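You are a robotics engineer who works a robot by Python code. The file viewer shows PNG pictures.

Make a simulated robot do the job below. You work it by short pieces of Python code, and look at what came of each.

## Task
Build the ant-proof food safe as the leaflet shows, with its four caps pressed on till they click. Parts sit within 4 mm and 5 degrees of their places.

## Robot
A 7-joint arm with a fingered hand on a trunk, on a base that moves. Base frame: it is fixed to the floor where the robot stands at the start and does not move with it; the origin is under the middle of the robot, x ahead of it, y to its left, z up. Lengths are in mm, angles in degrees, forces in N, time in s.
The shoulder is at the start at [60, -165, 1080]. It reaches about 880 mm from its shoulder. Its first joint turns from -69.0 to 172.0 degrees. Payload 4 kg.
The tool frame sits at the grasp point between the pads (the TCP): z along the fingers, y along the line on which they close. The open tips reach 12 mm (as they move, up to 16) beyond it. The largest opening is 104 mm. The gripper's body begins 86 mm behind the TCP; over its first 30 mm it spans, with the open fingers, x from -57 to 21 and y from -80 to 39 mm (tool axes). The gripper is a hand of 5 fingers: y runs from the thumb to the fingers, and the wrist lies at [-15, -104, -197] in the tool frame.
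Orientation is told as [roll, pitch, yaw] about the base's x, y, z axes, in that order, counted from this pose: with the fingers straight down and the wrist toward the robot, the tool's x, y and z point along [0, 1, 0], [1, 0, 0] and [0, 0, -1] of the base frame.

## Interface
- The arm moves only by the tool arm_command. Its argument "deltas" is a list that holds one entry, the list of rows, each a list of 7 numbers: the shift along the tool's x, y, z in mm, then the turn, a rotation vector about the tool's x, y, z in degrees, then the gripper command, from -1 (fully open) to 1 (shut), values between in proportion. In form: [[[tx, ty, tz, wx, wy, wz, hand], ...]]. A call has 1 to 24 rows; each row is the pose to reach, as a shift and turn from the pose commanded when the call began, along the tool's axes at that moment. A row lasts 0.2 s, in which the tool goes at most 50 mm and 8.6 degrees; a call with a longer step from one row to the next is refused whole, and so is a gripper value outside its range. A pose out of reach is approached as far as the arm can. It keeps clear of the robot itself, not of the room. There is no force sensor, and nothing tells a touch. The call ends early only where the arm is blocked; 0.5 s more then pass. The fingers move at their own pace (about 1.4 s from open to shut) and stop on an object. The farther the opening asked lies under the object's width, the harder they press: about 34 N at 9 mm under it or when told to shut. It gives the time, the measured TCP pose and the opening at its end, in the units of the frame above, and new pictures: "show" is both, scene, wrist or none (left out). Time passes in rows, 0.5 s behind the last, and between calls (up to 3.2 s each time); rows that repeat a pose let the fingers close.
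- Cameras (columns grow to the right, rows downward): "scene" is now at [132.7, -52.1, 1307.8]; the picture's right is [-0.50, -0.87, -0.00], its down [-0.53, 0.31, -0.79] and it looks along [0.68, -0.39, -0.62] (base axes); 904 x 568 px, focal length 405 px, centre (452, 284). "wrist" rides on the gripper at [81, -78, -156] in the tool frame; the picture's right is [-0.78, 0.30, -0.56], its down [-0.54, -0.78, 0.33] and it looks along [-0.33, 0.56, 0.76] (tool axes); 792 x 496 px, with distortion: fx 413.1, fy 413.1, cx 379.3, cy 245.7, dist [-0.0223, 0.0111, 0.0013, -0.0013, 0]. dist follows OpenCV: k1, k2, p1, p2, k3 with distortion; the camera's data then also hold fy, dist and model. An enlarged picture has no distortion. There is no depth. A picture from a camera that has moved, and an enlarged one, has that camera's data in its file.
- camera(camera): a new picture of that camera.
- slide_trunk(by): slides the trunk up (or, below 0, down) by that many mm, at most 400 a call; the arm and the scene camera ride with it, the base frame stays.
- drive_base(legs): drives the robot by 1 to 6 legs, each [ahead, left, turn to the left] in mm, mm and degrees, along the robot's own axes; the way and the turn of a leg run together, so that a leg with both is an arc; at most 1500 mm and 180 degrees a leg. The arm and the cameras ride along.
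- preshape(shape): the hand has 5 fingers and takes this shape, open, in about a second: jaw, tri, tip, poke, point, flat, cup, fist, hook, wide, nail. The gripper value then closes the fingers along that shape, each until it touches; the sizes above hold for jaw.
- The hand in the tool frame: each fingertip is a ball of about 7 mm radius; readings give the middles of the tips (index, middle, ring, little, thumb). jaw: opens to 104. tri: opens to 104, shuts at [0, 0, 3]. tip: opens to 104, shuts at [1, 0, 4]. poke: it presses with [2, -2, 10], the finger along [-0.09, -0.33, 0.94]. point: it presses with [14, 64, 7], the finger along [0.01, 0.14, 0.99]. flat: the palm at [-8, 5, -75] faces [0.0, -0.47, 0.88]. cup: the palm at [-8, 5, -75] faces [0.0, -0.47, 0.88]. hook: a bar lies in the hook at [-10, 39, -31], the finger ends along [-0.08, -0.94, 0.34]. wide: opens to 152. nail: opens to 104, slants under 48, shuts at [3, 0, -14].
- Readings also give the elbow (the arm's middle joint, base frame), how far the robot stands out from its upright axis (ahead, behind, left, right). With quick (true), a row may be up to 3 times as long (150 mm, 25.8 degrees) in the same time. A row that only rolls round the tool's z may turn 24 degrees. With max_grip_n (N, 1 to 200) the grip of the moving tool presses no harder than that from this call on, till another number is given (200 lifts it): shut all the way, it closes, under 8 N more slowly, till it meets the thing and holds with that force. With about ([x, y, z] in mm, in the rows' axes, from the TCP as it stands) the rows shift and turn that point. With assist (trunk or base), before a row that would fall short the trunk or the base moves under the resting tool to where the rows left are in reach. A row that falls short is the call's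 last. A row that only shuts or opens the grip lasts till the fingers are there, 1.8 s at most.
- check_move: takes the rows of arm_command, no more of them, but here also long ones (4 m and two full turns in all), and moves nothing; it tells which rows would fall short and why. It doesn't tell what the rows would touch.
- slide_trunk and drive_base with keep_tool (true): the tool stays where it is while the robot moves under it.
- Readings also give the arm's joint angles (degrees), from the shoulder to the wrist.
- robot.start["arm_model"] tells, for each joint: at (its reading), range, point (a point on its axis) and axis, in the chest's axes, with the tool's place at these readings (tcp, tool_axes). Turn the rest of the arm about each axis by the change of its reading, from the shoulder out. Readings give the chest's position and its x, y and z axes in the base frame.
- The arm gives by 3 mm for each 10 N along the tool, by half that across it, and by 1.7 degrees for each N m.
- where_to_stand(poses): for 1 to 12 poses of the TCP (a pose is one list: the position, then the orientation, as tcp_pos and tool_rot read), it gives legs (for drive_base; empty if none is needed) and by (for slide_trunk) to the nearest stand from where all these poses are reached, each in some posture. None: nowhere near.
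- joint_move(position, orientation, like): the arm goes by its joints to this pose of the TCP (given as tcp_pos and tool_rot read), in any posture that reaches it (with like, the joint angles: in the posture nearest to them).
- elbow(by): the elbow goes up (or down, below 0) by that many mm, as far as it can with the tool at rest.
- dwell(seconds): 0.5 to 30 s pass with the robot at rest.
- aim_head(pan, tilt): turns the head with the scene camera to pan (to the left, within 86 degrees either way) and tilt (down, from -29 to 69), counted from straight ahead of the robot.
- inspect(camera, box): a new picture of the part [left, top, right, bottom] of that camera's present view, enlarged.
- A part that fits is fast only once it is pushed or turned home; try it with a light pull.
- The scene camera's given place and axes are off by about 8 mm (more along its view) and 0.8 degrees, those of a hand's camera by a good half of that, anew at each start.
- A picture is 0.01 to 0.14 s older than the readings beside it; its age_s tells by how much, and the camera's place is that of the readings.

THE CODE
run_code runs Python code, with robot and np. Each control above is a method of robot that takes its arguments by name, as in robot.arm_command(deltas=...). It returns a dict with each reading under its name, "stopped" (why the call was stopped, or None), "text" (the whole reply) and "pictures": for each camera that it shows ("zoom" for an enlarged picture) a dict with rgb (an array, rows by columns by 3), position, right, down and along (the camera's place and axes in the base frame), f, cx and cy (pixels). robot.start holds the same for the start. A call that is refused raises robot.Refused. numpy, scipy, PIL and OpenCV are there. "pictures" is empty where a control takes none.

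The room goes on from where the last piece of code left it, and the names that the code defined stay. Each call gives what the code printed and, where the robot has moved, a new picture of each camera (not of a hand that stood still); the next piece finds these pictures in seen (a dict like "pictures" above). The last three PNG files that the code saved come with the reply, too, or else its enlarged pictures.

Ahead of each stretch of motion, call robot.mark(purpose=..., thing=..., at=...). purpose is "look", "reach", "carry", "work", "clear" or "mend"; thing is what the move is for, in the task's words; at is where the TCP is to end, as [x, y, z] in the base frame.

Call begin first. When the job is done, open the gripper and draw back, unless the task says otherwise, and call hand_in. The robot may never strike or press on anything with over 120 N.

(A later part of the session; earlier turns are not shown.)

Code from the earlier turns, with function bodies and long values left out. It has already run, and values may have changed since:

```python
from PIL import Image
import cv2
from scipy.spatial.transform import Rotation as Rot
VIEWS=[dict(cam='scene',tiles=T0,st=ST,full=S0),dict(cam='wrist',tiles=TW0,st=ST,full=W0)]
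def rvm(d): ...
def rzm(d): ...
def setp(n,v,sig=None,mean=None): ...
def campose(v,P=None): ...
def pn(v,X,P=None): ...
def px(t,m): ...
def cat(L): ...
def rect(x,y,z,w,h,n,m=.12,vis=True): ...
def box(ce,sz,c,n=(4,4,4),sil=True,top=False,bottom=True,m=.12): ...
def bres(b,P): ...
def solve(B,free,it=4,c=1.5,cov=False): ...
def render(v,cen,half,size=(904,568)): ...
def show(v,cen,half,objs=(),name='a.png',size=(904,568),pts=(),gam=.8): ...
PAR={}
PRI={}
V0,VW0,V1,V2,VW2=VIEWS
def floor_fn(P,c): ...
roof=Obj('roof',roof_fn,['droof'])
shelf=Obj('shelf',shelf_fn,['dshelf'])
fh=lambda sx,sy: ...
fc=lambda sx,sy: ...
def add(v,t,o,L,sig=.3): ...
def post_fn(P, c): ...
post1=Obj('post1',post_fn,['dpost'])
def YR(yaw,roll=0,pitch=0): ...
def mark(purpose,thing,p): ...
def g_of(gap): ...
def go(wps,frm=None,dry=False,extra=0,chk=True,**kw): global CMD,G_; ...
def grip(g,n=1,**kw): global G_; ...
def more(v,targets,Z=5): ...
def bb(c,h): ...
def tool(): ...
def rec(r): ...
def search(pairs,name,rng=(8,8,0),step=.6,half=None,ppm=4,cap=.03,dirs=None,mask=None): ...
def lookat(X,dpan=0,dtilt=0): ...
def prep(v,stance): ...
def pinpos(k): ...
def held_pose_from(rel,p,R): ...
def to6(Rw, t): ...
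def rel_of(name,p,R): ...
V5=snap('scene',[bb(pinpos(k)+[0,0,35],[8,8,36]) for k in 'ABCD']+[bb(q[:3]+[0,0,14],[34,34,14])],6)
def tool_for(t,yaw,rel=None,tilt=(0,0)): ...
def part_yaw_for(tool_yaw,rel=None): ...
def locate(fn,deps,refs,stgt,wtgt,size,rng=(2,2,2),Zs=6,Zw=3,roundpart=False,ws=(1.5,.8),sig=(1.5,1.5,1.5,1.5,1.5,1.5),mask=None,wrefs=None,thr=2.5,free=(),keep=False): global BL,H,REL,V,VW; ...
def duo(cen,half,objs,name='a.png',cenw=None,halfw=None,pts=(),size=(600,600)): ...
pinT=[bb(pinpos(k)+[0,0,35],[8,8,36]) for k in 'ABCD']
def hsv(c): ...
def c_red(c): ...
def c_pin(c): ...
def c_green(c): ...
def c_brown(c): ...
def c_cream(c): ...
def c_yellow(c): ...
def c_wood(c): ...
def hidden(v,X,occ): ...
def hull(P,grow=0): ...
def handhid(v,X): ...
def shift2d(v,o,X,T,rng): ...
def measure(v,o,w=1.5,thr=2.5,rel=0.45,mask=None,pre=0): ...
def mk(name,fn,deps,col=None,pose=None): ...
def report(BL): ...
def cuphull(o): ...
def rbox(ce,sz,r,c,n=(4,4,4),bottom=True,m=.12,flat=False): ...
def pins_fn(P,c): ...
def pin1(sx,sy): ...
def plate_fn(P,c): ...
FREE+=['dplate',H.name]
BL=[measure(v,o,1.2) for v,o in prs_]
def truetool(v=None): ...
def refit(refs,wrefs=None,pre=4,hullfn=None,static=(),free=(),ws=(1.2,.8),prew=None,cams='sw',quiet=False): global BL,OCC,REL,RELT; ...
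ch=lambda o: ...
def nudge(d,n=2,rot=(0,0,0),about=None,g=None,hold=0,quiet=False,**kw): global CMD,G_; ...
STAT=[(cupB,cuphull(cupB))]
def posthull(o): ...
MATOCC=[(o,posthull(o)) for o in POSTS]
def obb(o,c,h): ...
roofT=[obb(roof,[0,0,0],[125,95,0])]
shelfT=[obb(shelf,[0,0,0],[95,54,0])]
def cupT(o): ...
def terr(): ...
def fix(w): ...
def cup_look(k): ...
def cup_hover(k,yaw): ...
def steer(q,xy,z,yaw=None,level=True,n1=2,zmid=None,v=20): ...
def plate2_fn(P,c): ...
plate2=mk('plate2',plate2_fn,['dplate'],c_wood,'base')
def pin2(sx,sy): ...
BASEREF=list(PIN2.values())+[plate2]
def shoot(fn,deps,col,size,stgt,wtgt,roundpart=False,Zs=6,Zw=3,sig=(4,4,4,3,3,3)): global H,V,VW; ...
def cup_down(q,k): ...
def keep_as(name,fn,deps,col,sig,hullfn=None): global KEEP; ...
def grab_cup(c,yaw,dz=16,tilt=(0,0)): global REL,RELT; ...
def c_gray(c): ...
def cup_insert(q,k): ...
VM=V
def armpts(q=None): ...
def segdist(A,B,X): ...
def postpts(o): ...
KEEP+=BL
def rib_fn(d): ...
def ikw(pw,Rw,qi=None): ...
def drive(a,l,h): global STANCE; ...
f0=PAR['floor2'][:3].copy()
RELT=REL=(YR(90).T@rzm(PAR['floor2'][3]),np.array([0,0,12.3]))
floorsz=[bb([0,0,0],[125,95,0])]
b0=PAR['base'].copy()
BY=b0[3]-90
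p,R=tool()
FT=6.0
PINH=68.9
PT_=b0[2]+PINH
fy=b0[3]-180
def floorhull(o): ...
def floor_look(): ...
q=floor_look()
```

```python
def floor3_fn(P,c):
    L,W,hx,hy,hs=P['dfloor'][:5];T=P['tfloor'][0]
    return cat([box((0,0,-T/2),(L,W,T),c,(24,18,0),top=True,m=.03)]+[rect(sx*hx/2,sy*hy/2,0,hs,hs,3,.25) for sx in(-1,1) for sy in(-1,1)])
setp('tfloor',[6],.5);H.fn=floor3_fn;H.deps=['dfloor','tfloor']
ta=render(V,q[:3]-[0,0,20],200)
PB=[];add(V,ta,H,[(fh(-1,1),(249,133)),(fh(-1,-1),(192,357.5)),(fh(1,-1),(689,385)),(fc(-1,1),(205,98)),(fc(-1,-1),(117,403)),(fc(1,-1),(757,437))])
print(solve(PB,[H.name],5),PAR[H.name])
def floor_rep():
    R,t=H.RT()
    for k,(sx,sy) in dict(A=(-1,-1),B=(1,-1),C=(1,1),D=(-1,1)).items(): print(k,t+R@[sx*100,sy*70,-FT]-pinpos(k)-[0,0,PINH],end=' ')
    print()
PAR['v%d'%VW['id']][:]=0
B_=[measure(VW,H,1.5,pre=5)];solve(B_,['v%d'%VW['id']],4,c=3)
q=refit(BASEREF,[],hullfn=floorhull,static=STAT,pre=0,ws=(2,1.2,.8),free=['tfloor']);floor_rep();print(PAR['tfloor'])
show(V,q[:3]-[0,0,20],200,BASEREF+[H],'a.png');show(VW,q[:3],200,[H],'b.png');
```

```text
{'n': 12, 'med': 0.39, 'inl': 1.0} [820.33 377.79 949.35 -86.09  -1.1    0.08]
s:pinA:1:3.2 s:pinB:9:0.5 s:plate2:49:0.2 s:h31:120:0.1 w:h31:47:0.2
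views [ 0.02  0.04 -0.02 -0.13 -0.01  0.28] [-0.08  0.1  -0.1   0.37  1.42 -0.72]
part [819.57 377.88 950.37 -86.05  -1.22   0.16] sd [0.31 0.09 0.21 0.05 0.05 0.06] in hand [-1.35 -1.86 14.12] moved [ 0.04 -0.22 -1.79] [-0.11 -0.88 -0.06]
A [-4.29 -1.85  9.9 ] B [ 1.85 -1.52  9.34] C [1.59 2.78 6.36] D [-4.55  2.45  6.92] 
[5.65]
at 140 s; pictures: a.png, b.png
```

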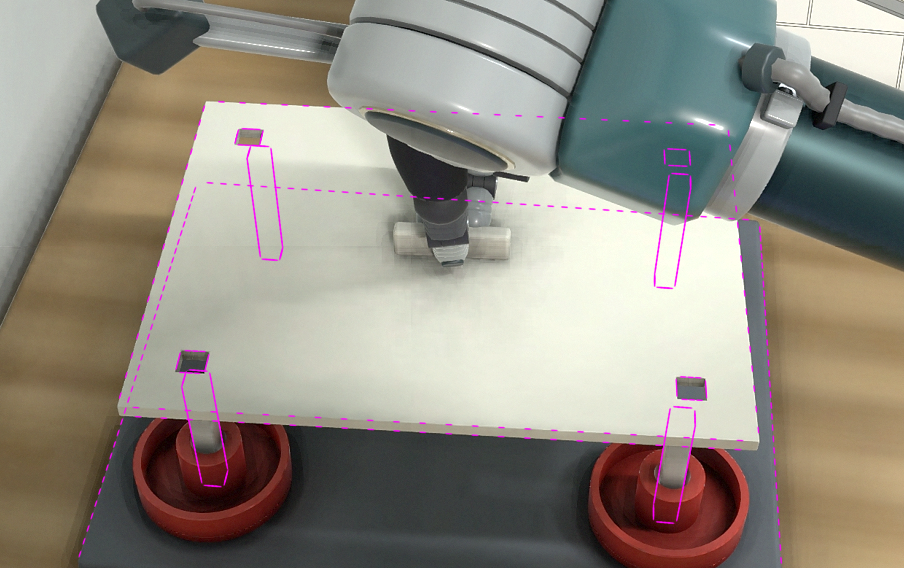

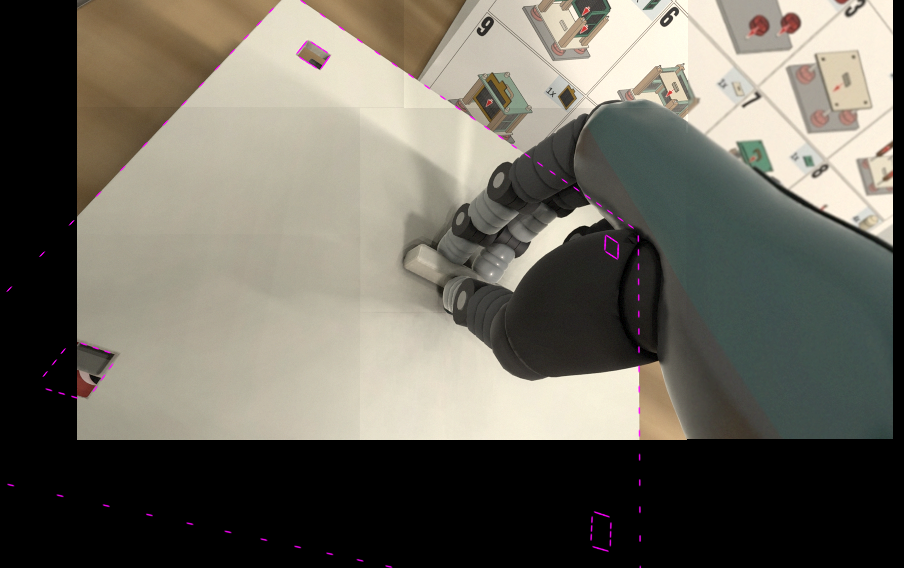

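```python
lib=r'''
def leafframe(P=None):
    a,yaw,tilt=(P or PAR)['leaf'];R=rzm(yaw)@rvm([0,tilt,0]);return np.array([a,215,858.]),-R[:,1],R[:,2],R[:,0]
LPP=2.5
def leafrect(v):
    o,ex,ez,n=leafframe();xs=np.arange(-215,215,1/LPP);zs_=np.arange(300,0,-1/LPP)
    X=o+xs[None,:,None]*ex+zs_[:,None,None]*ez;R,p,k=campose(v);c=(X-p)@R;m=c[...,:2]/np.maximum(c[...,2:],1)*k
    im=np.zeros(X.shape[:2],np.float32);ok=np.zeros(X.shape[:2],np.float32)
    for t in sorted(v['tiles'],key=lambda t:t['f']):
        u=px(t,m).astype(np.float32);Hh,Ww=t['rgb'].shape[:2];inn=(u[...,0]>2)&(u[...,0]<Ww-3)&(u[...,1]>2)&(u[...,1]<Hh-3)&(c[...,2]>20)
        if not inn.any():continue
        g=t['rgb'].astype(np.float32).mean(2);s=t['f']/np.median(c[...,2][inn])/LPP
        if s>1.3:g=cv2.GaussianBlur(g,(0,0),s*.35)
        im[inn]=cv2.remap(g,u[...,0],u[...,1],cv2.INTER_CUBIC)[inn];ok[inn]=t['f']
    im=np.log(np.maximum(im,0)+10);return cv2.GaussianBlur(im,(0,0),1.)-cv2.GaussianBlur(im,(0,0),8),ok,X
def leafX(P):
    o,ex,ez,n=leafframe(P);R,p,k=campose(V5,P);d=np.c_[LEAFM/k,np.ones(len(LEAFM))]@R.T;return p+d*(((o-p)@n)/(d@n))[:,None]
def leafinit():
    global LEAFIM,LEAFUV,LEAFM
    LEAFIM,ok,X=leafrect(V5);mk_=np.zeros(ok.shape,np.uint8);mk_[45:-45,45:-45]=255
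    LEAFUV=cv2.goodFeaturesToTrack(cv2.GaussianBlur(LEAFIM,(0,0),1),110,.02,45,mask=mk_,blockSize=31)[:,0].astype(int)
    LEAFM=pn(V5,X[LEAFUV[:,1],LEAFUV[:,0]])
def leafblock(v,rng=10,h=24,minz=1.9):
    im,ok,X=leafrect(v);o,ex,ez,n=leafframe();idx=[];M=[];r=int(rng)
    for i,(u,w) in enumerate(LEAFUV):
        if min(u,w)<h+r or w+h+r>=im.shape[0] or u+h+r>=im.shape[1]: continue
        if ok[w-h-r:w+h+r+1,u-h-r:u+h+r+1].min()<400*minz: continue
        c=cv2.matchTemplate(im[w-h-r:w+h+r+1,u-h-r:u+h+r+1],LEAFIM[w-h:w+h+1,u-h:u+h+1],cv2.TM_CCOEFF_NORMED);j,k=np.unravel_index(c.argmax(),c.shape)
        if c[j,k]<.85 or min(j,k)<1 or max(j,k)>2*r-1: continue
        dz=j-r+.5*(c[j-1,k]-c[j+1,k])/(c[j-1,k]-2*c[j,k]+c[j+1,k]);dx=k-r+.5*(c[j,k-1]-c[j,k+1])/(c[j,k-1]-2*c[j,k]+c[j,k+1])
        idx.append(i);M.append(pn(v,X[w,u]+(ex*dx-ez*dz)/LPP)[0])
    if not idx: return None
    idx=np.array(idx);M=np.array(M);sig=(.08 if v['cam']=='scene' else .25)/405
    return dict(fn=lambda P:((pn(v,leafX(P)[idx],P)-M)/sig).ravel(),deps=[v['cam'],'v%d'%v['id'],'s%d'%v['stance'],'leaf','scene','v%d'%V5['id']],n=len(idx),lv=v)
'''
open('lib12.py','w').write(lib);exec(lib)
setp('leaf',[972.5,0,30.7],[20,3,3])
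leafT=[np.array([[972,5,858],[972,426,858],[1125,5,1114],[1125,426,1114.]])]
more(V,[np.array([[972,5,858],[972,250,858],[1125,5,1114],[1125,426,1114.]])],4);more(VW,[bb([1030,300,960],[50,110,90])],2.5)
for it in range(2):
    leafinit();LB=[leafblock(v,20) for v in (V0,V1,V2,VM,VW0)];LB=[b for b in LB if b]
    print([b['n'] for b in LB],solve(LB,['leaf'],4),PAR['leaf'],[np.median(abs(bres(b,PAR))).round(2) for b in LB])
leafinit();LB=[b for b in (leafblock(v,10) for v in (V0,V1,V2,VM,VW0)) if b]
for v in (V,VW):
    b=leafblock(v,12);print(b['n'],bres(b,PAR).reshape(-1,2).mean(0),bres(b,PAR).reshape(-1,2).std(0))
im=np.clip(LEAFIM*200+128,0,255).astype(np.uint8);im=np.dstack([im]*3)
for u in LEAFUV: cv2.circle(im,tuple(u.tolist()),4,(255,0,0),1)
Image.fromarray(im).resize((800,558)).save('a.png')
```

```text
[91, 7, 74, 6, 14] {'n': 384, 'med': 0.41, 'inl': 1.0} [972.95  -0.03  30.01] [np.float64(0.54), np.float64(0.4), np.float64(0.4), np.float64(0.28), np.float64(0.47)]
[94, 7, 76, 6, 15] {'n': 396, 'med': 0.39, 'inl': 1.0} [972.95  -0.04  30.01] [np.float64(0.58), np.float64(0.43), np.float64(0.37), np.float64(0.21), np.float64(0.49)]
68 [-0.06 -0.67] [0.33 0.36]
34 [-1.63  0.29] [1.54 0.61]
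at 140 s; pictures: a.png
```

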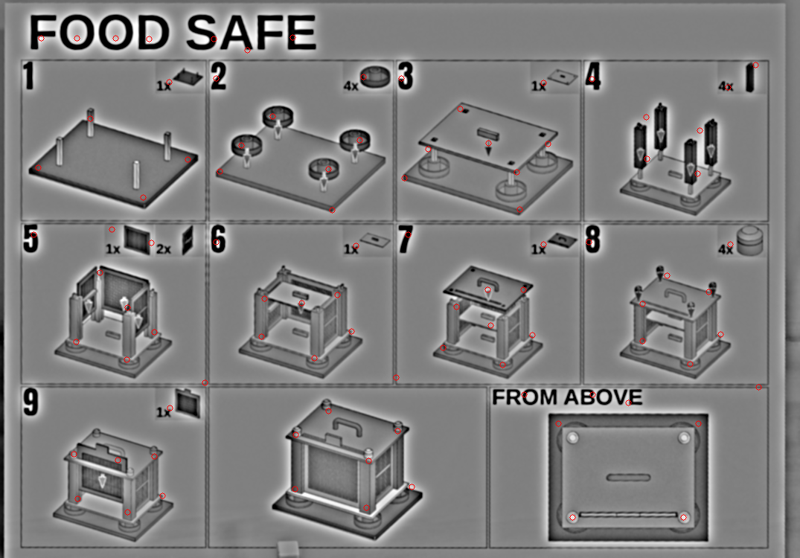

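```python
src=open('lib9.py').read();a=src.index('def refit');b=src.index('def shoot')
s2=src[a:b].replace("cams='sw',quiet=False):","cams='sw',quiet=False,leaf=True):").replace("global OCC,BL,REL,RELT","global OCC,BL,REL,RELT,LBL")
s2=s2.replace("    occ()\n    if pre:","    occ();LBL=[b for b in (leafblock(V,10),leafblock(VW,14)) if b] if leaf else []\n    if LBL: solve(LBL,fv[:2],3,c=3)\n    if pre:")
s2=s2.replace("solve(BL,fv,5,c=3)","solve(BL+LBL,fv,5,c=3)").replace("fit(pr,fv,ws,cov=True)","fit(pr,fv,ws,cov=True,extra=LBL)")
s2=s2.replace("for x in report(BL)))","for x in report(BL)),'leaf',[(b['n'],float(np.median(abs(bres(b,PAR))).round(1))) for b in LBL])")
open('lib13.py','w').write(s2);exec(s2)
KEEP+=LB;FREE.append('leaf')
leafS=[np.array([[985,20,880],[985,410,880],[1110,20,1090],[1110,410,1090.]])]
_shoot0=shoot
def shoot(fn,deps,col,size,stgt,wtgt,leaf=True,**kw):
    _shoot0(fn,deps,col,size,stgt,wtgt,**kw)
    if leaf:
        more(V,leafS,3)
        g=np.array([[973+z*.577,l,858+z] for z in range(15,250,30) for l in range(20,411,30)],float);R,p,k=campose(VW);g=g[(g-p)@R[:,2]>50]
        if len(g):
            u=px(VW['full'],pn(VW,g));g=g[(u[:,0]>5)&(u[:,0]<787)&(u[:,1]>5)&(u[:,1]<491)&~handhid(VW,g)]
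            if len(g)>3: more(VW,[g],2.05)
q=refit(BASEREF,[],hullfn=floorhull,static=STAT,pre=0);floor_rep()
PRI['tfloor']=(PAR['tfloor'].copy(),np.array([.2]))
go([dict(tool_for([b0[0],b0[1],PT_+FT+6],fy),v=12),dict(tool_for([b0[0],b0[1],PT_+FT+3],fy),v=10)])
def floor_look():
    shoot(floor3_fn,['dfloor','tfloor'],c_cream,floorsz,[bb(b0[:3],[122,152,0])],[],Zs=5,Zw=2.5)
    q=refit(BASEREF,[],hullfn=floorhull,static=STAT,pre=3,ws=(2,1.2,.8));floor_rep();return q
q=floor_look()
show(V,q[:3]-[0,0,20],200,BASEREF+[H],'a.png');
```

```text
s:pinB:8:0.4 s:plate2:49:0.2 s:h31:121:0.1 w:h31:47:0.2 leaf [(68, 0.1), (34, 0.1)]
views [ 0.03  0.01 -0.01  0.24  0.06  0.34] [ 0.04 -0.14 -0.08  1.51  2.07 -1.13]
part [819.72 377.86 950.37 -86.03  -1.23   0.19] sd [0.13 0.05 0.14 0.02 0.04 0.04] in hand [-1.09 -1.44 14.48] moved [0.26 0.42 0.37] [-0.01 -0.2   0.11]
A [-4.18 -1.89  9.97] B [ 2.02 -1.56  9.31] C [1.76 2.79 6.3 ] D [-4.45  2.46  6.97] 
t 142.1 tcp [822.3  378.93 960.57] err [-0.95 -0.72  1.44] rot err [0.18 0.21 0.24] gap 1.6 q [65, 33, -66, 110, 33, -98, 78] elb z 1073.7
s:pinA:5:0.2 s:pinB:6:0.4 s:plate2:47:0.2 s:h32:120:0.2 w:h32:47:0.5 leaf [(69, 0.1), (35, 0.2)]
views [ 0.05 -0.   -0.01  0.5   0.18  0.03] [-0.05 -0.01 -0.03  1.63 -0.4  -0.77]
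part [821.26 377.26 947.88 -87.63  -0.18   0.11] sd [0.13 0.05 0.14 0.03 0.04 0.04] in hand [-1.21 -1.93 14.15] moved [-0.12 -0.49 -0.33] [-0.02  0.02 -0.08]
A [ 0.14 -0.38  6.05] B [ 0.77 -0.35  5.66] C [0.75 0.09 5.23] D [0.13 0.06 5.63]
at 142 s; pictures: scene, wrist, a.png
```

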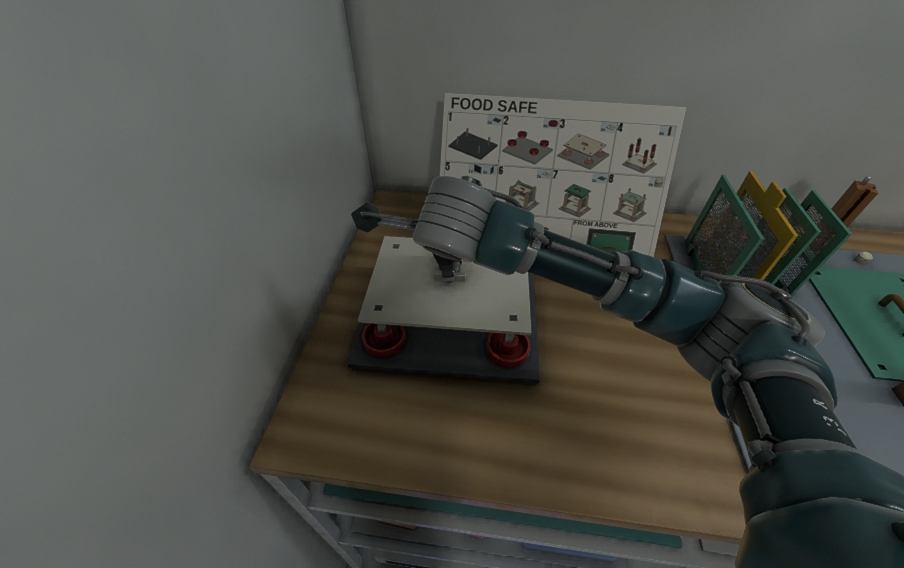

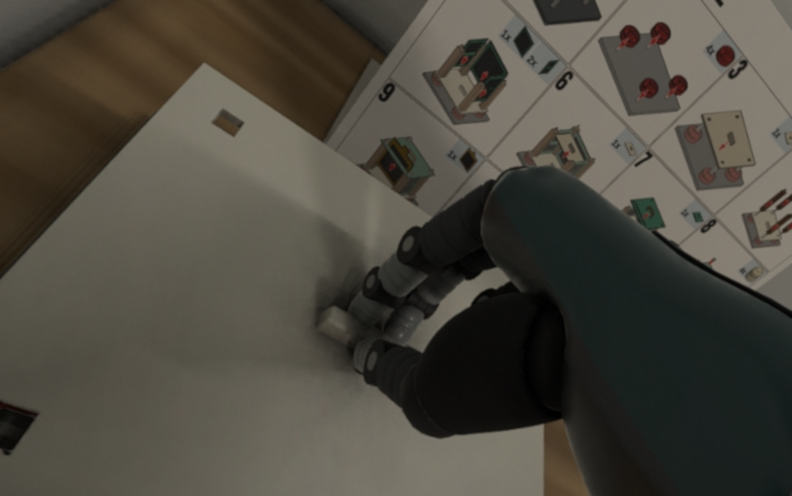

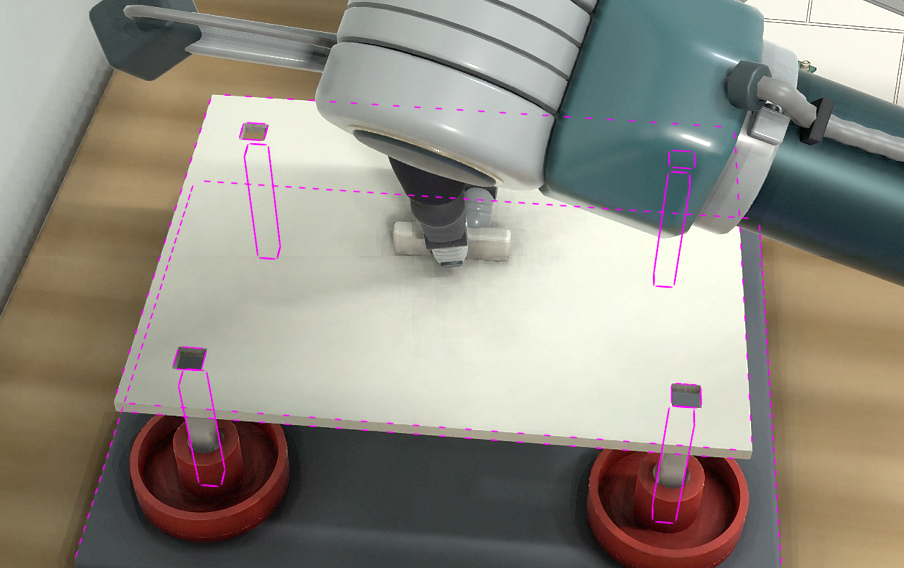

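```python
steer(q,b0[:2],PT_+FT-2.5,fy,v=14)
q=floor_look()
show(V,q[:3]-[0,0,20],200,[H],'a.png');
```

```text
t 143.4 tcp [822.31 380.08 951.76] err [ 0.51  0.98 -0.67] rot err [-0.18 -0.02 -0.33] gap 1.6 q [64, 33, -67, 110, 32, -97, 78] elb z 1069.7
s:plate2:43:0.2 s:h33:120:0.1 w:h33:46:0.4 leaf [(73, 0.1), (38, 0.2)]
views [ 0.04 -0.01 -0.01  0.67  0.26  0.07] [-0.23  0.01 -0.17  2.07 -0.76 -0.6 ]
part [821.18 377.79 939.28 -88.16  -0.26  -0.23] sd [0.13 0.05 0.14 0.03 0.04 0.04] in hand [-1.13 -2.04 14.16] moved [ 0.08 -0.11  0.01] [0.1  0.09 0.01]
A [ 0.94  0.79 -3.04] B [-0.25  0.75 -2.23] C [-0.22 -0.09 -2.87] D [ 0.96 -0.05 -3.67]
at 143 s; pictures: scene, wrist, a.png
```

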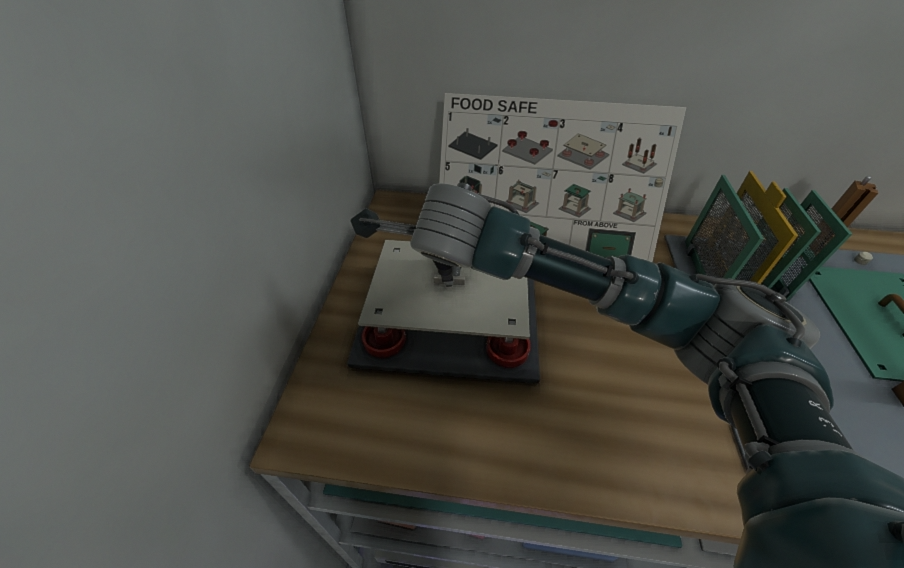

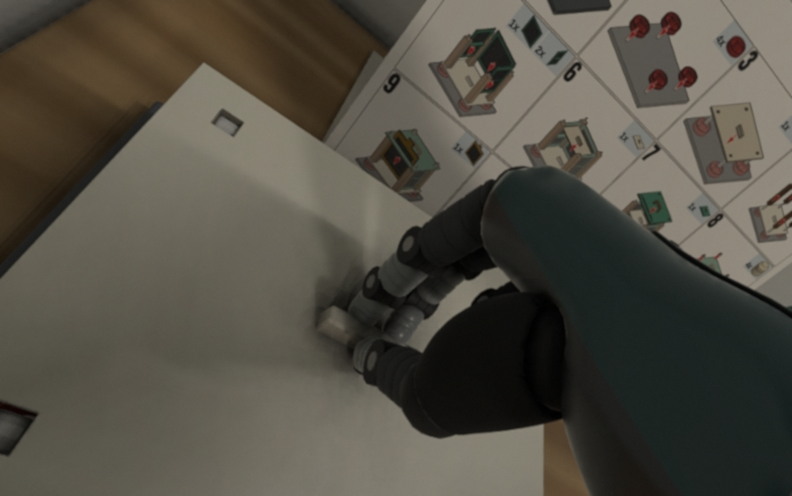

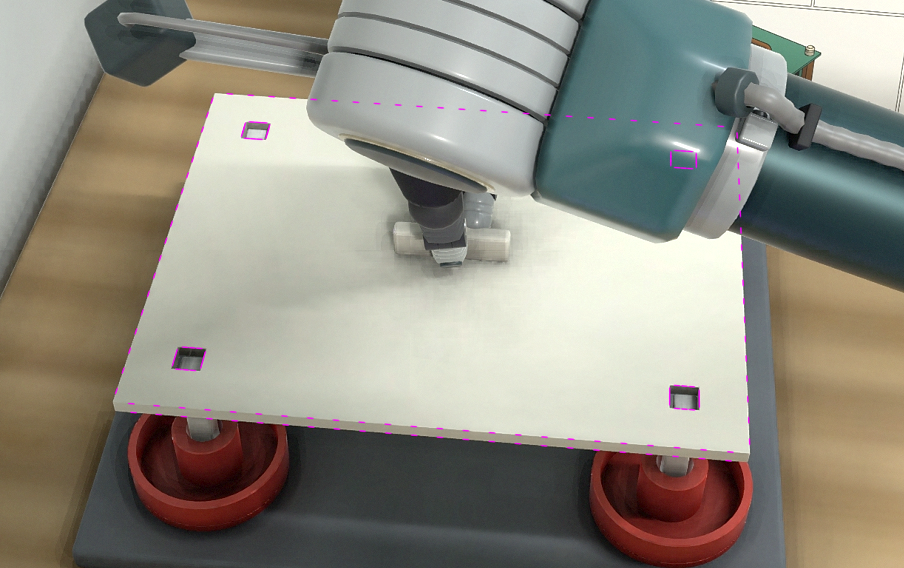

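```python
FZ=b0[2]+28+FT
go([dict(tool_for([b0[0]+.1,b0[1]+.1,q[2]-5],fy-.1),v=15),dict(tool_for([b0[0]+.1,b0[1]+.1,FZ],fy-.1),v=35)])
def floor_look():
    shoot(floor3_fn,['dfloor','tfloor'],c_cream,floorsz,[bb(b0[:3],[122,152,0])],[],Zs=5,Zw=2.5)
    q=refit(BASEREF,hullfn=floorhull,static=STAT,pre=3,ws=(2,1.2,.8));floor_rep();return q
q=floor_look();print(FZ)
show(V,q[:3]-[0,0,10],200,[H],'a.png');
```

```text
t 145.3 tcp [820.78 378.38 916.4 ] err [-1.18 -1.38  2.57] rot err [-0.24  0.09  0.38] gap 1.6 q [61, 34, -69, 109, 28, -93, 80] elb z 1054.3
s:pinA:30:0.3 s:pinB:30:1.3 s:pinD:20:2.2 s:plate2:60:0.2 w:pinA:12:0.3 w:pinD:29:0.3 w:plate2:19:0.6 s:h34:107:0.2 w:h34:42:0.2 leaf [(85, 0.1), (33, 0.3)]
views [ 0.05  0.   -0.01  0.47  0.2   0.17] [-0.01  0.    0.06  0.92  0.74  0.33]
part [820.19 376.54 901.92 -87.79   0.68   0.01] sd [0.08 0.04 0.1  0.02 0.04 0.04] in hand [-1.01 -1.3  14.36] moved [0.12 0.73 0.2 ] [-0.53  0.06  0.19]
A [ -0.58  -0.91 -41.14] B [ -0.48  -0.91 -41.16] C [ -0.49  -0.84 -39.5 ] D [ -0.59  -0.84 -39.48] 
901.3375607517237
at 145 s; pictures: scene, wrist, a.png
```

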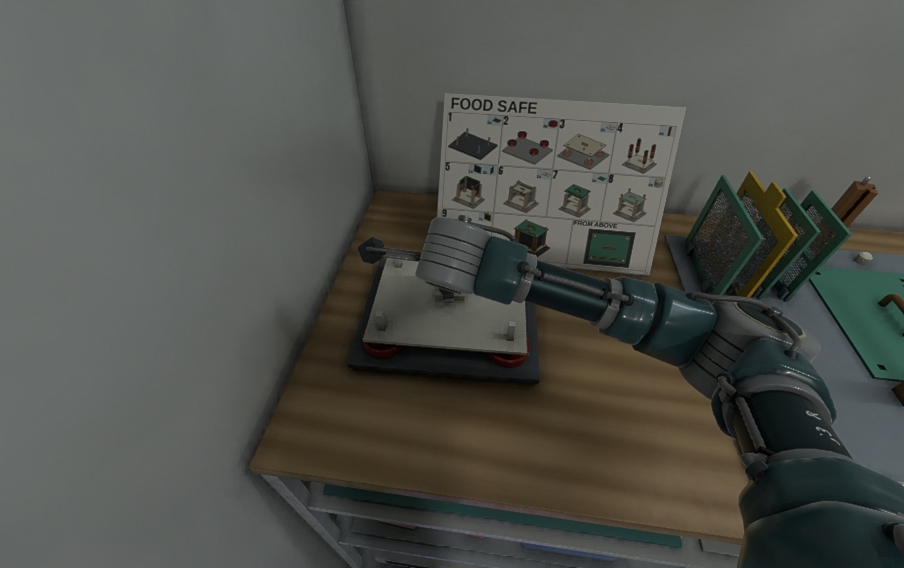

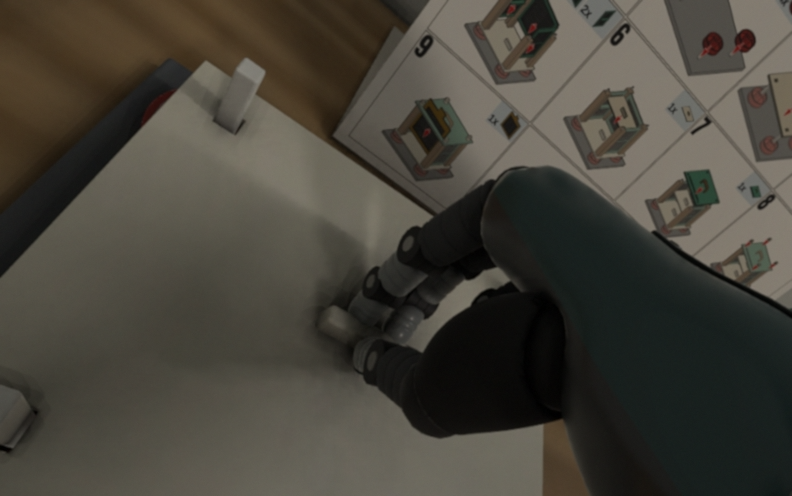

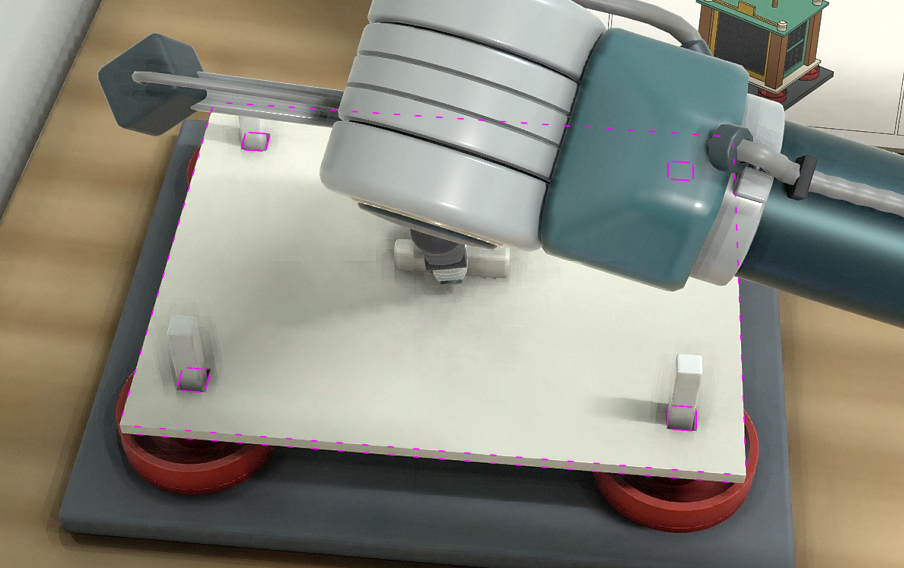

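```python
p,R=tool();mark('clear','floor plate',p+[0,0,80])
grip(g_of(28))
def postg(o,k,dz=145):
    q=PAR[o.name];return q[:3]+[0,0,dz],YR(q[3]+k)
gp,gR=postg(post1,90)
mark('reach','first post',gp)
go([dict(p=p+[0,0,90],b=40),dict(p=[753,-130,1100],R=gR,g=g_of(52))])
shoot(None,None,None,None,[bb(b0[:3]+[0,0,35],[122,152,35])],[],Zs=5)
setp('floorS',np.r_[b0[:2],FZ,fy,0,0],[3,3,3,1,1,1]);floorS=mk('floorS',floor3_fn,['dfloor','tfloor'],c_cream)
STAT+=[(floorS,e) for e in floorhull(floorS)]
refit(BASEREF+[floorS],[],static=STAT,free=['floorS']);print(PAR['floorS'],b0);KEEP+=BL+LBL;FREE+=['floorS','tfloor']
show(V,b0[:3]+[0,0,30],200,BASEREF+[floorS],'a.png');
drive(250,100,15)
lookat([800,-150,950])
```

```text
gap 27.8 tips [[8.3, 20.8, 4.7], [-10.0, 20.9, 4.4], [-25.3, -6.4, -55.5], [-37.8, -8.1, -61.2], [-0.2, -21.7, 3.4]] tcp [820.15 378.35 915.8 ] None
t 150.7 tcp [ 754.62 -132.4  1097.38] err [ 1.62 -2.4  -2.62] rot err [ 0.58 -0.19 -0.03] gap 50.8 q [62, 88, -39, 67, 120, -111, -84] elb z 1187.4
s:pinA:29:0.4 s:pinB:30:1.7 s:pinC:30:0.3 s:pinD:30:0.3 s:plate2:75:0.3 s:floorS:147:0.1 leaf [(93, 0.1), (31, 0.2)]
views [ 0.03  0.   -0.01  0.5   0.02  0.01] [-0.06  0.2   0.17  1.38 -1.15  0.87]
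[820.26 376.7  900.87 -87.79  -0.     0.04] [820.8  377.42 867.34  92.19   0.     0.  ]
robot T [249.6  88.9] 15.8 chest [ 255.39   84.99 1188.4 ] tcp T [ 757.28 -327.71 1097.  ] rot [ 0.  -0.4 68.2] yawT 91.7 gap 50.8 q [  62.   87.  -39.   67.  119. -111.  -84.] elbow [ 475. -370. 1190.] t 153.1 None
at 155 s; pictures: scene, wrist, a.png
```

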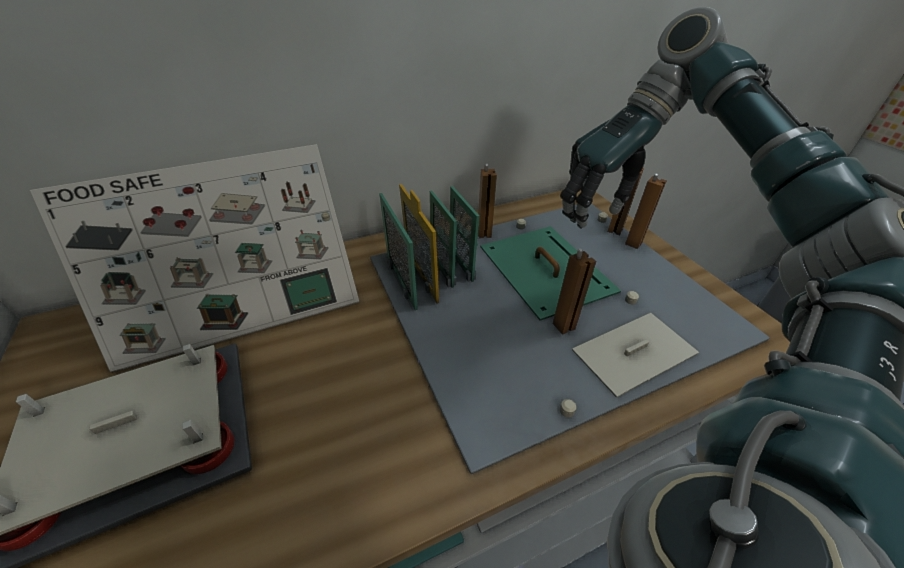

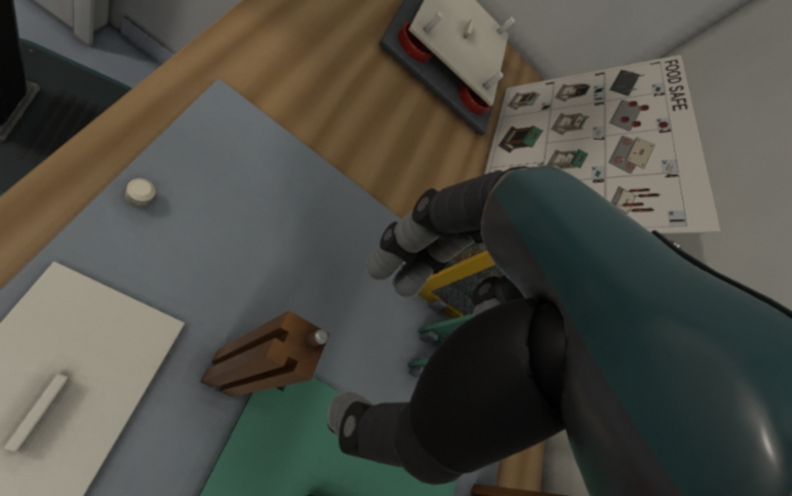

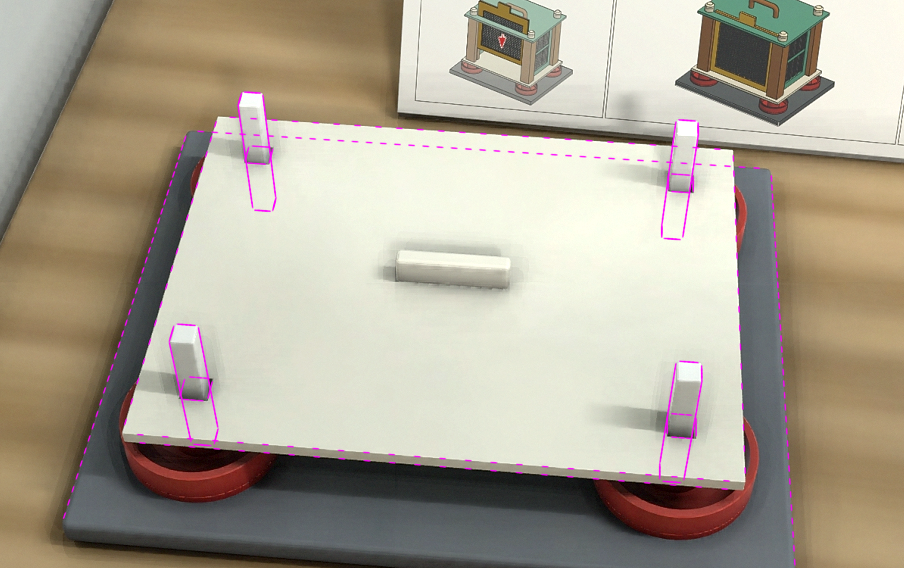

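```python
def postT(o): return [obb(o,[0,0,88],[15,15,88])]
def survey(o,refs,wrefs,tg,wtg,yawfree=True,leaf=False,Zs=4,Zw=2.5,pre=4,static=None):
    old=PAR[o.name].copy();n=o.name+'_%d'%len(VIEWS);setp(n,old,[20,20,.2,10 if yawfree else 1e-5,1e-5,1e-5]);o2=mk(n,o.fn,o.deps,getattr(o,'col',None))
    shoot(None,None,None,None,tg,wtg,leaf=leaf,Zs=Zs,Zw=Zw)
    refit(refs+[o2],wrefs+[o2],static=[(o2 if a is o else a,e) for a,e in (MATOCC if static is None else static)],free=[n],leaf=leaf,pre=pre)
    print('moved',PAR[n]-old,'tool error',terr());return o2
o=survey(post1,[roof,shelf],[shelf],roofT+shelfT+postT(post1),shelfT+postT(post1))
gp,gR=postg(o,90)
duo(gp-[0,0,50],110,[o],'a.png')
go([dict(fix(dict(p=gp+[0,0,50],R=gR)),v=150,b=15),dict(fix(dict(p=gp,R=gR)),v=80)])
shoot(None,None,None,None,shelfT+postT(o),shelfT+postT(o),leaf=False,Zs=4,Zw=2.5)
refit([roof,shelf,o],[shelf,o],leaf=False);pt,Rt=truetool();print(Rt.T@(gp-pt),np.degrees(Rot.from_matrix(Rt.T@gR).as_rotvec()))
duo(gp-[0,0,30],90,[o],'b.png')
```

```text
s:roof:82:0.9 s:shelf:40:0.4 s:post1_76:58:0.2 w:shelf:20:0.0 w:post1_76:69:0.1 leaf []
views [-0.05 -0.03  0.05  0.18 -0.64  0.2 ] [ 0.02 -0.05  0.07  0.42 -1.34  0.12]
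moved [ 0.05 -0.1   0.04  0.15  0.    0.  ] tool error (array([-0.58,  1.21,  0.48]), array([ 0.01,  0.09, -0.02]))
t 156.1 tcp [ 754.85 -322.58 1002.71] err [ 1.03 -0.7  -0.54] rot err [0.28 0.06 0.06] gap 50.8 q [50, 93, -50, 73, 129, -94, -94] elb z 1195.4
s:roof:76:0.9 s:shelf:40:0.3 s:post1_76:52:0.2 w:shelf:18:0.1 w:post1_76:70:0.2 leaf []
views [-0.03 -0.    0.08  0.18 -0.49  0.34] [ 0.02 -0.01 -0.03 -0.44 -1.44  0.37]
[ 0.53  0.71 -1.05] [0.27 0.03 0.12]
at 156 s; pictures: scene, wrist, a.png, b.png
```

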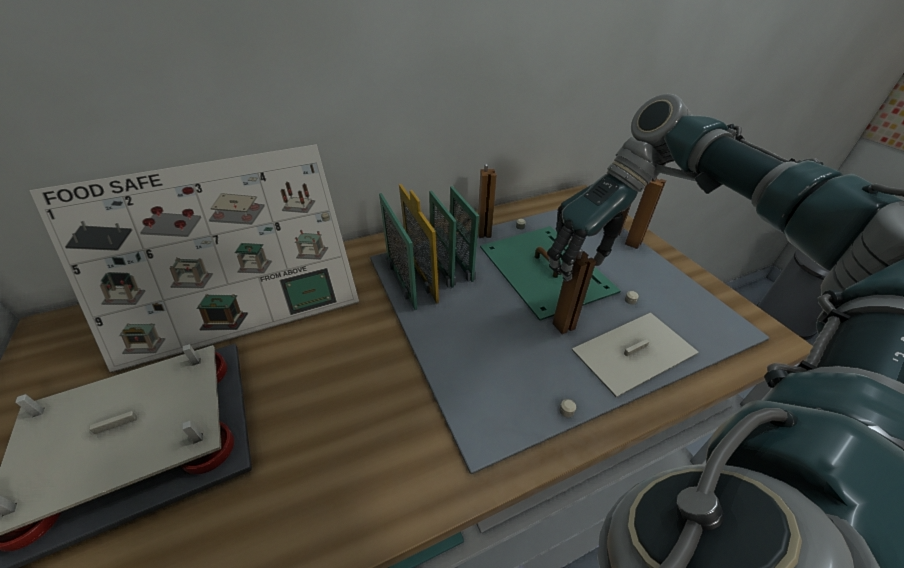

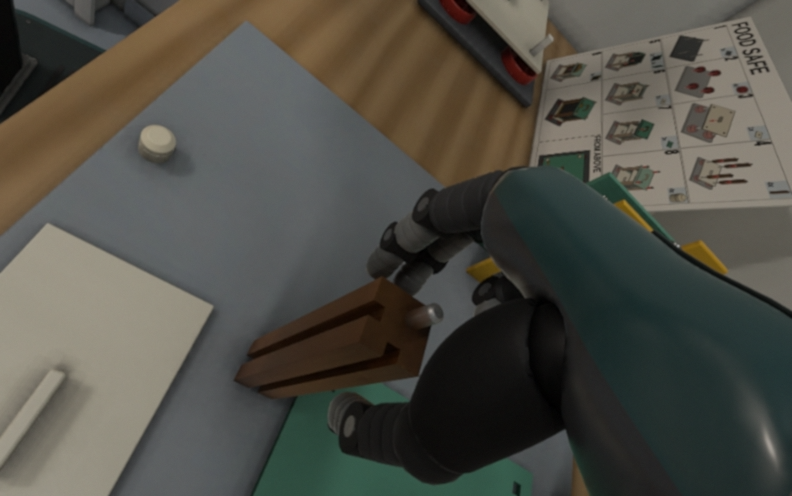

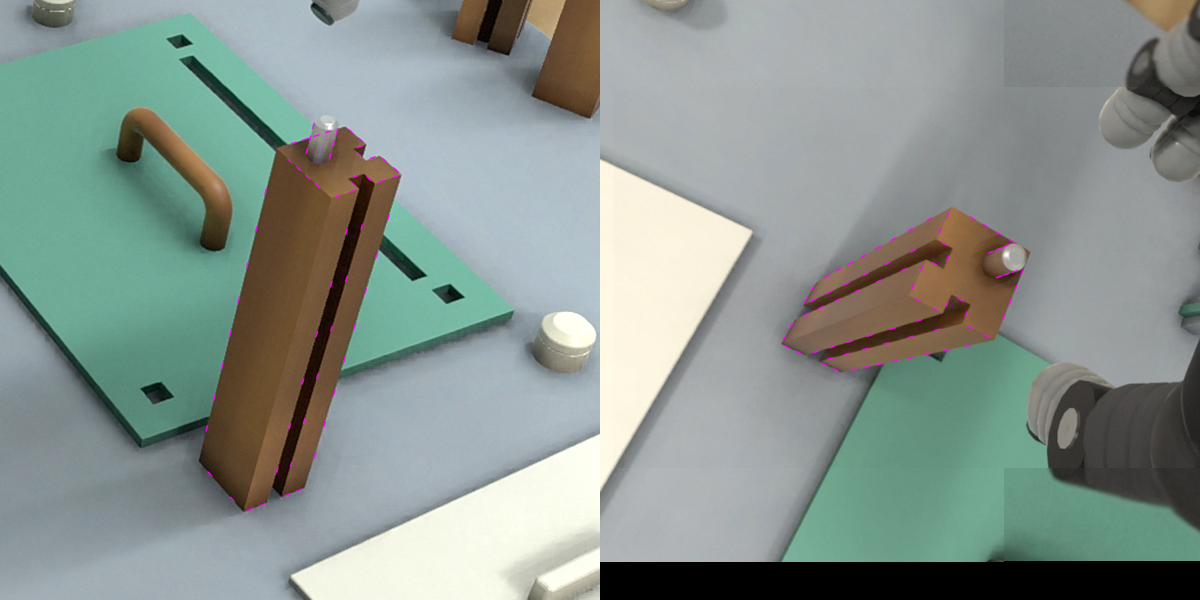

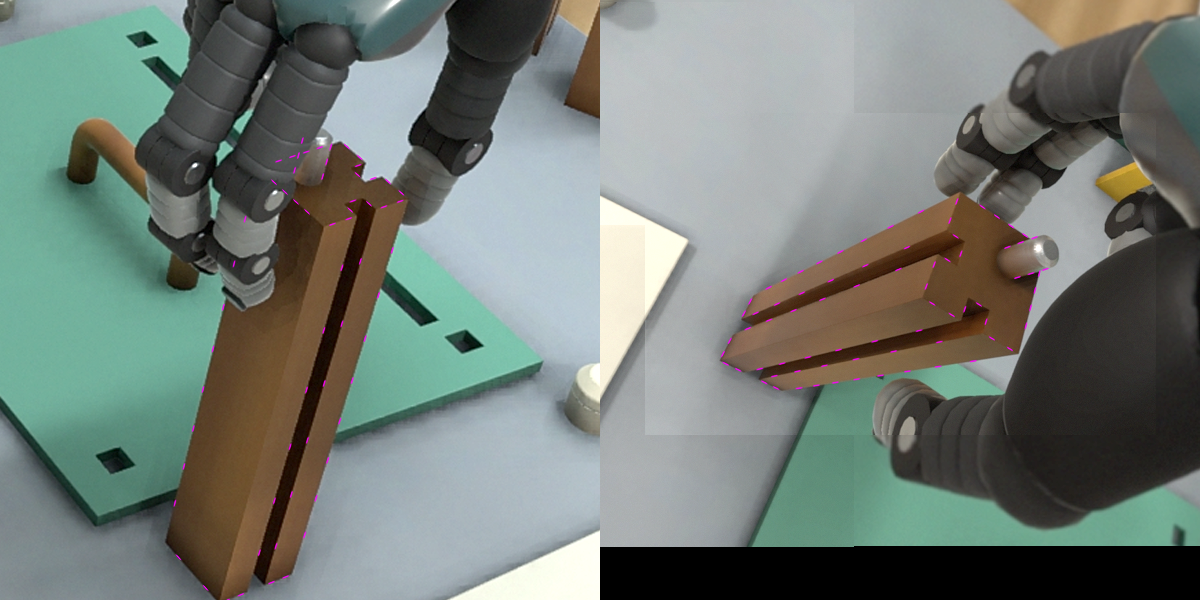

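```python
postsz=[bb([0,0,88],[15,15,88])]
def grab_post(o,n=22):
    global REL,RELT
    grip(1,max_grip_n=n);RELT=REL=rel_of(o.name,*truetool())
grab_post(o)
MATOCC=[(a,e) for a,e in MATOCC if a is not post1]
k='C';PY=dict(D=0,A=90,B=180,C=-90)
mark('carry','first post',pinpos(k)+[0,0,34+145])
p,R=tool()
go([dict(p=p+[0,0,45],b=20,v=100),dict(p=p+[10,100,105],R=YR(60),b=40),dict(p=[830,0,1110],R=YR(2))])
drive(250,290,15)
lookat([820,360,940])
SAFEREF=[floorS,plate2];safeT=[bb(b0[:3]+[0,0,25],[122,152,25])]
ph=lambda o:[posthull(o)]
def post_look(k=None,pre=4):
    shoot(post_fn,['dpost'],c_brown,postsz,safeT,[obb(floorS,[0,0,0],[125,95,0])],Zs=5,Zw=3)
    q=refit(SAFEREF,hullfn=ph,static=STAT,pre=pre,ws=(2,1.2,.8))
    if k: print('offset',q[:3]-pinpos(k)-[0,0,PINH],'yaw',((q[3]-BY-PY[k]+180)%360-180).round(2))
    return q
q=post_look(pre=8);duo(q[:3]+[0,0,70],130,[H,floorS],'a.png')
```

```text
gap 22.1 tips [[8.4, 13.9, 4.4], [-9.1, 15.1, 3.0], [-24.8, -7.8, -57.0], [-35.6, -7.9, -63.7], [-0.9, -21.1, 2.7]] tcp [ 754.63 -322.53 1002.37] None
t 161.5 tcp [ 827.85    2.76 1110.03] err [-2.15  2.76  0.03] rot err [-0.21  0.19 -0.1 ] gap 17.8 q [71, 55, -43, 115, 57, -105, 55] elb z 1133.8
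robot T [254.7 290.3] 14.4 chest [ 257.79  285.36 1188.6 ] tcp T [ 829.69  188.14 1111.9 ] rot [  0.    0.  -22.6] yawT 0.9 gap 17.8 q [  71.   55.  -43.  115.   57. -105.   55.] elbow [ 613.  -69. 1134.] t 163.6 None
s:floorS:148:0.1 s:plate2:75:0.2 w:floorS:60:0.5 w:plate2:63:0.5 s:h35:44:0.9 w:h35:23:0.7 leaf [(72, 0.1), (56, 0.2)]
views [ 0.03 -0.   -0.    0.34  0.2  -0.07] [ 0.16 -0.04 -0.03  0.16  1.63 -0.04]
part [826.2  188.09 965.89 -89.42   0.09  -0.12] sd [0.12 0.08 0.21 0.18 0.09 0.05] in hand [ -0.47  -1.42 145.23] moved [-1.09 -1.44  1.29] [-0.39 -0.03  0.1 ]
at 165 s; pictures: scene, wrist, a.png
```

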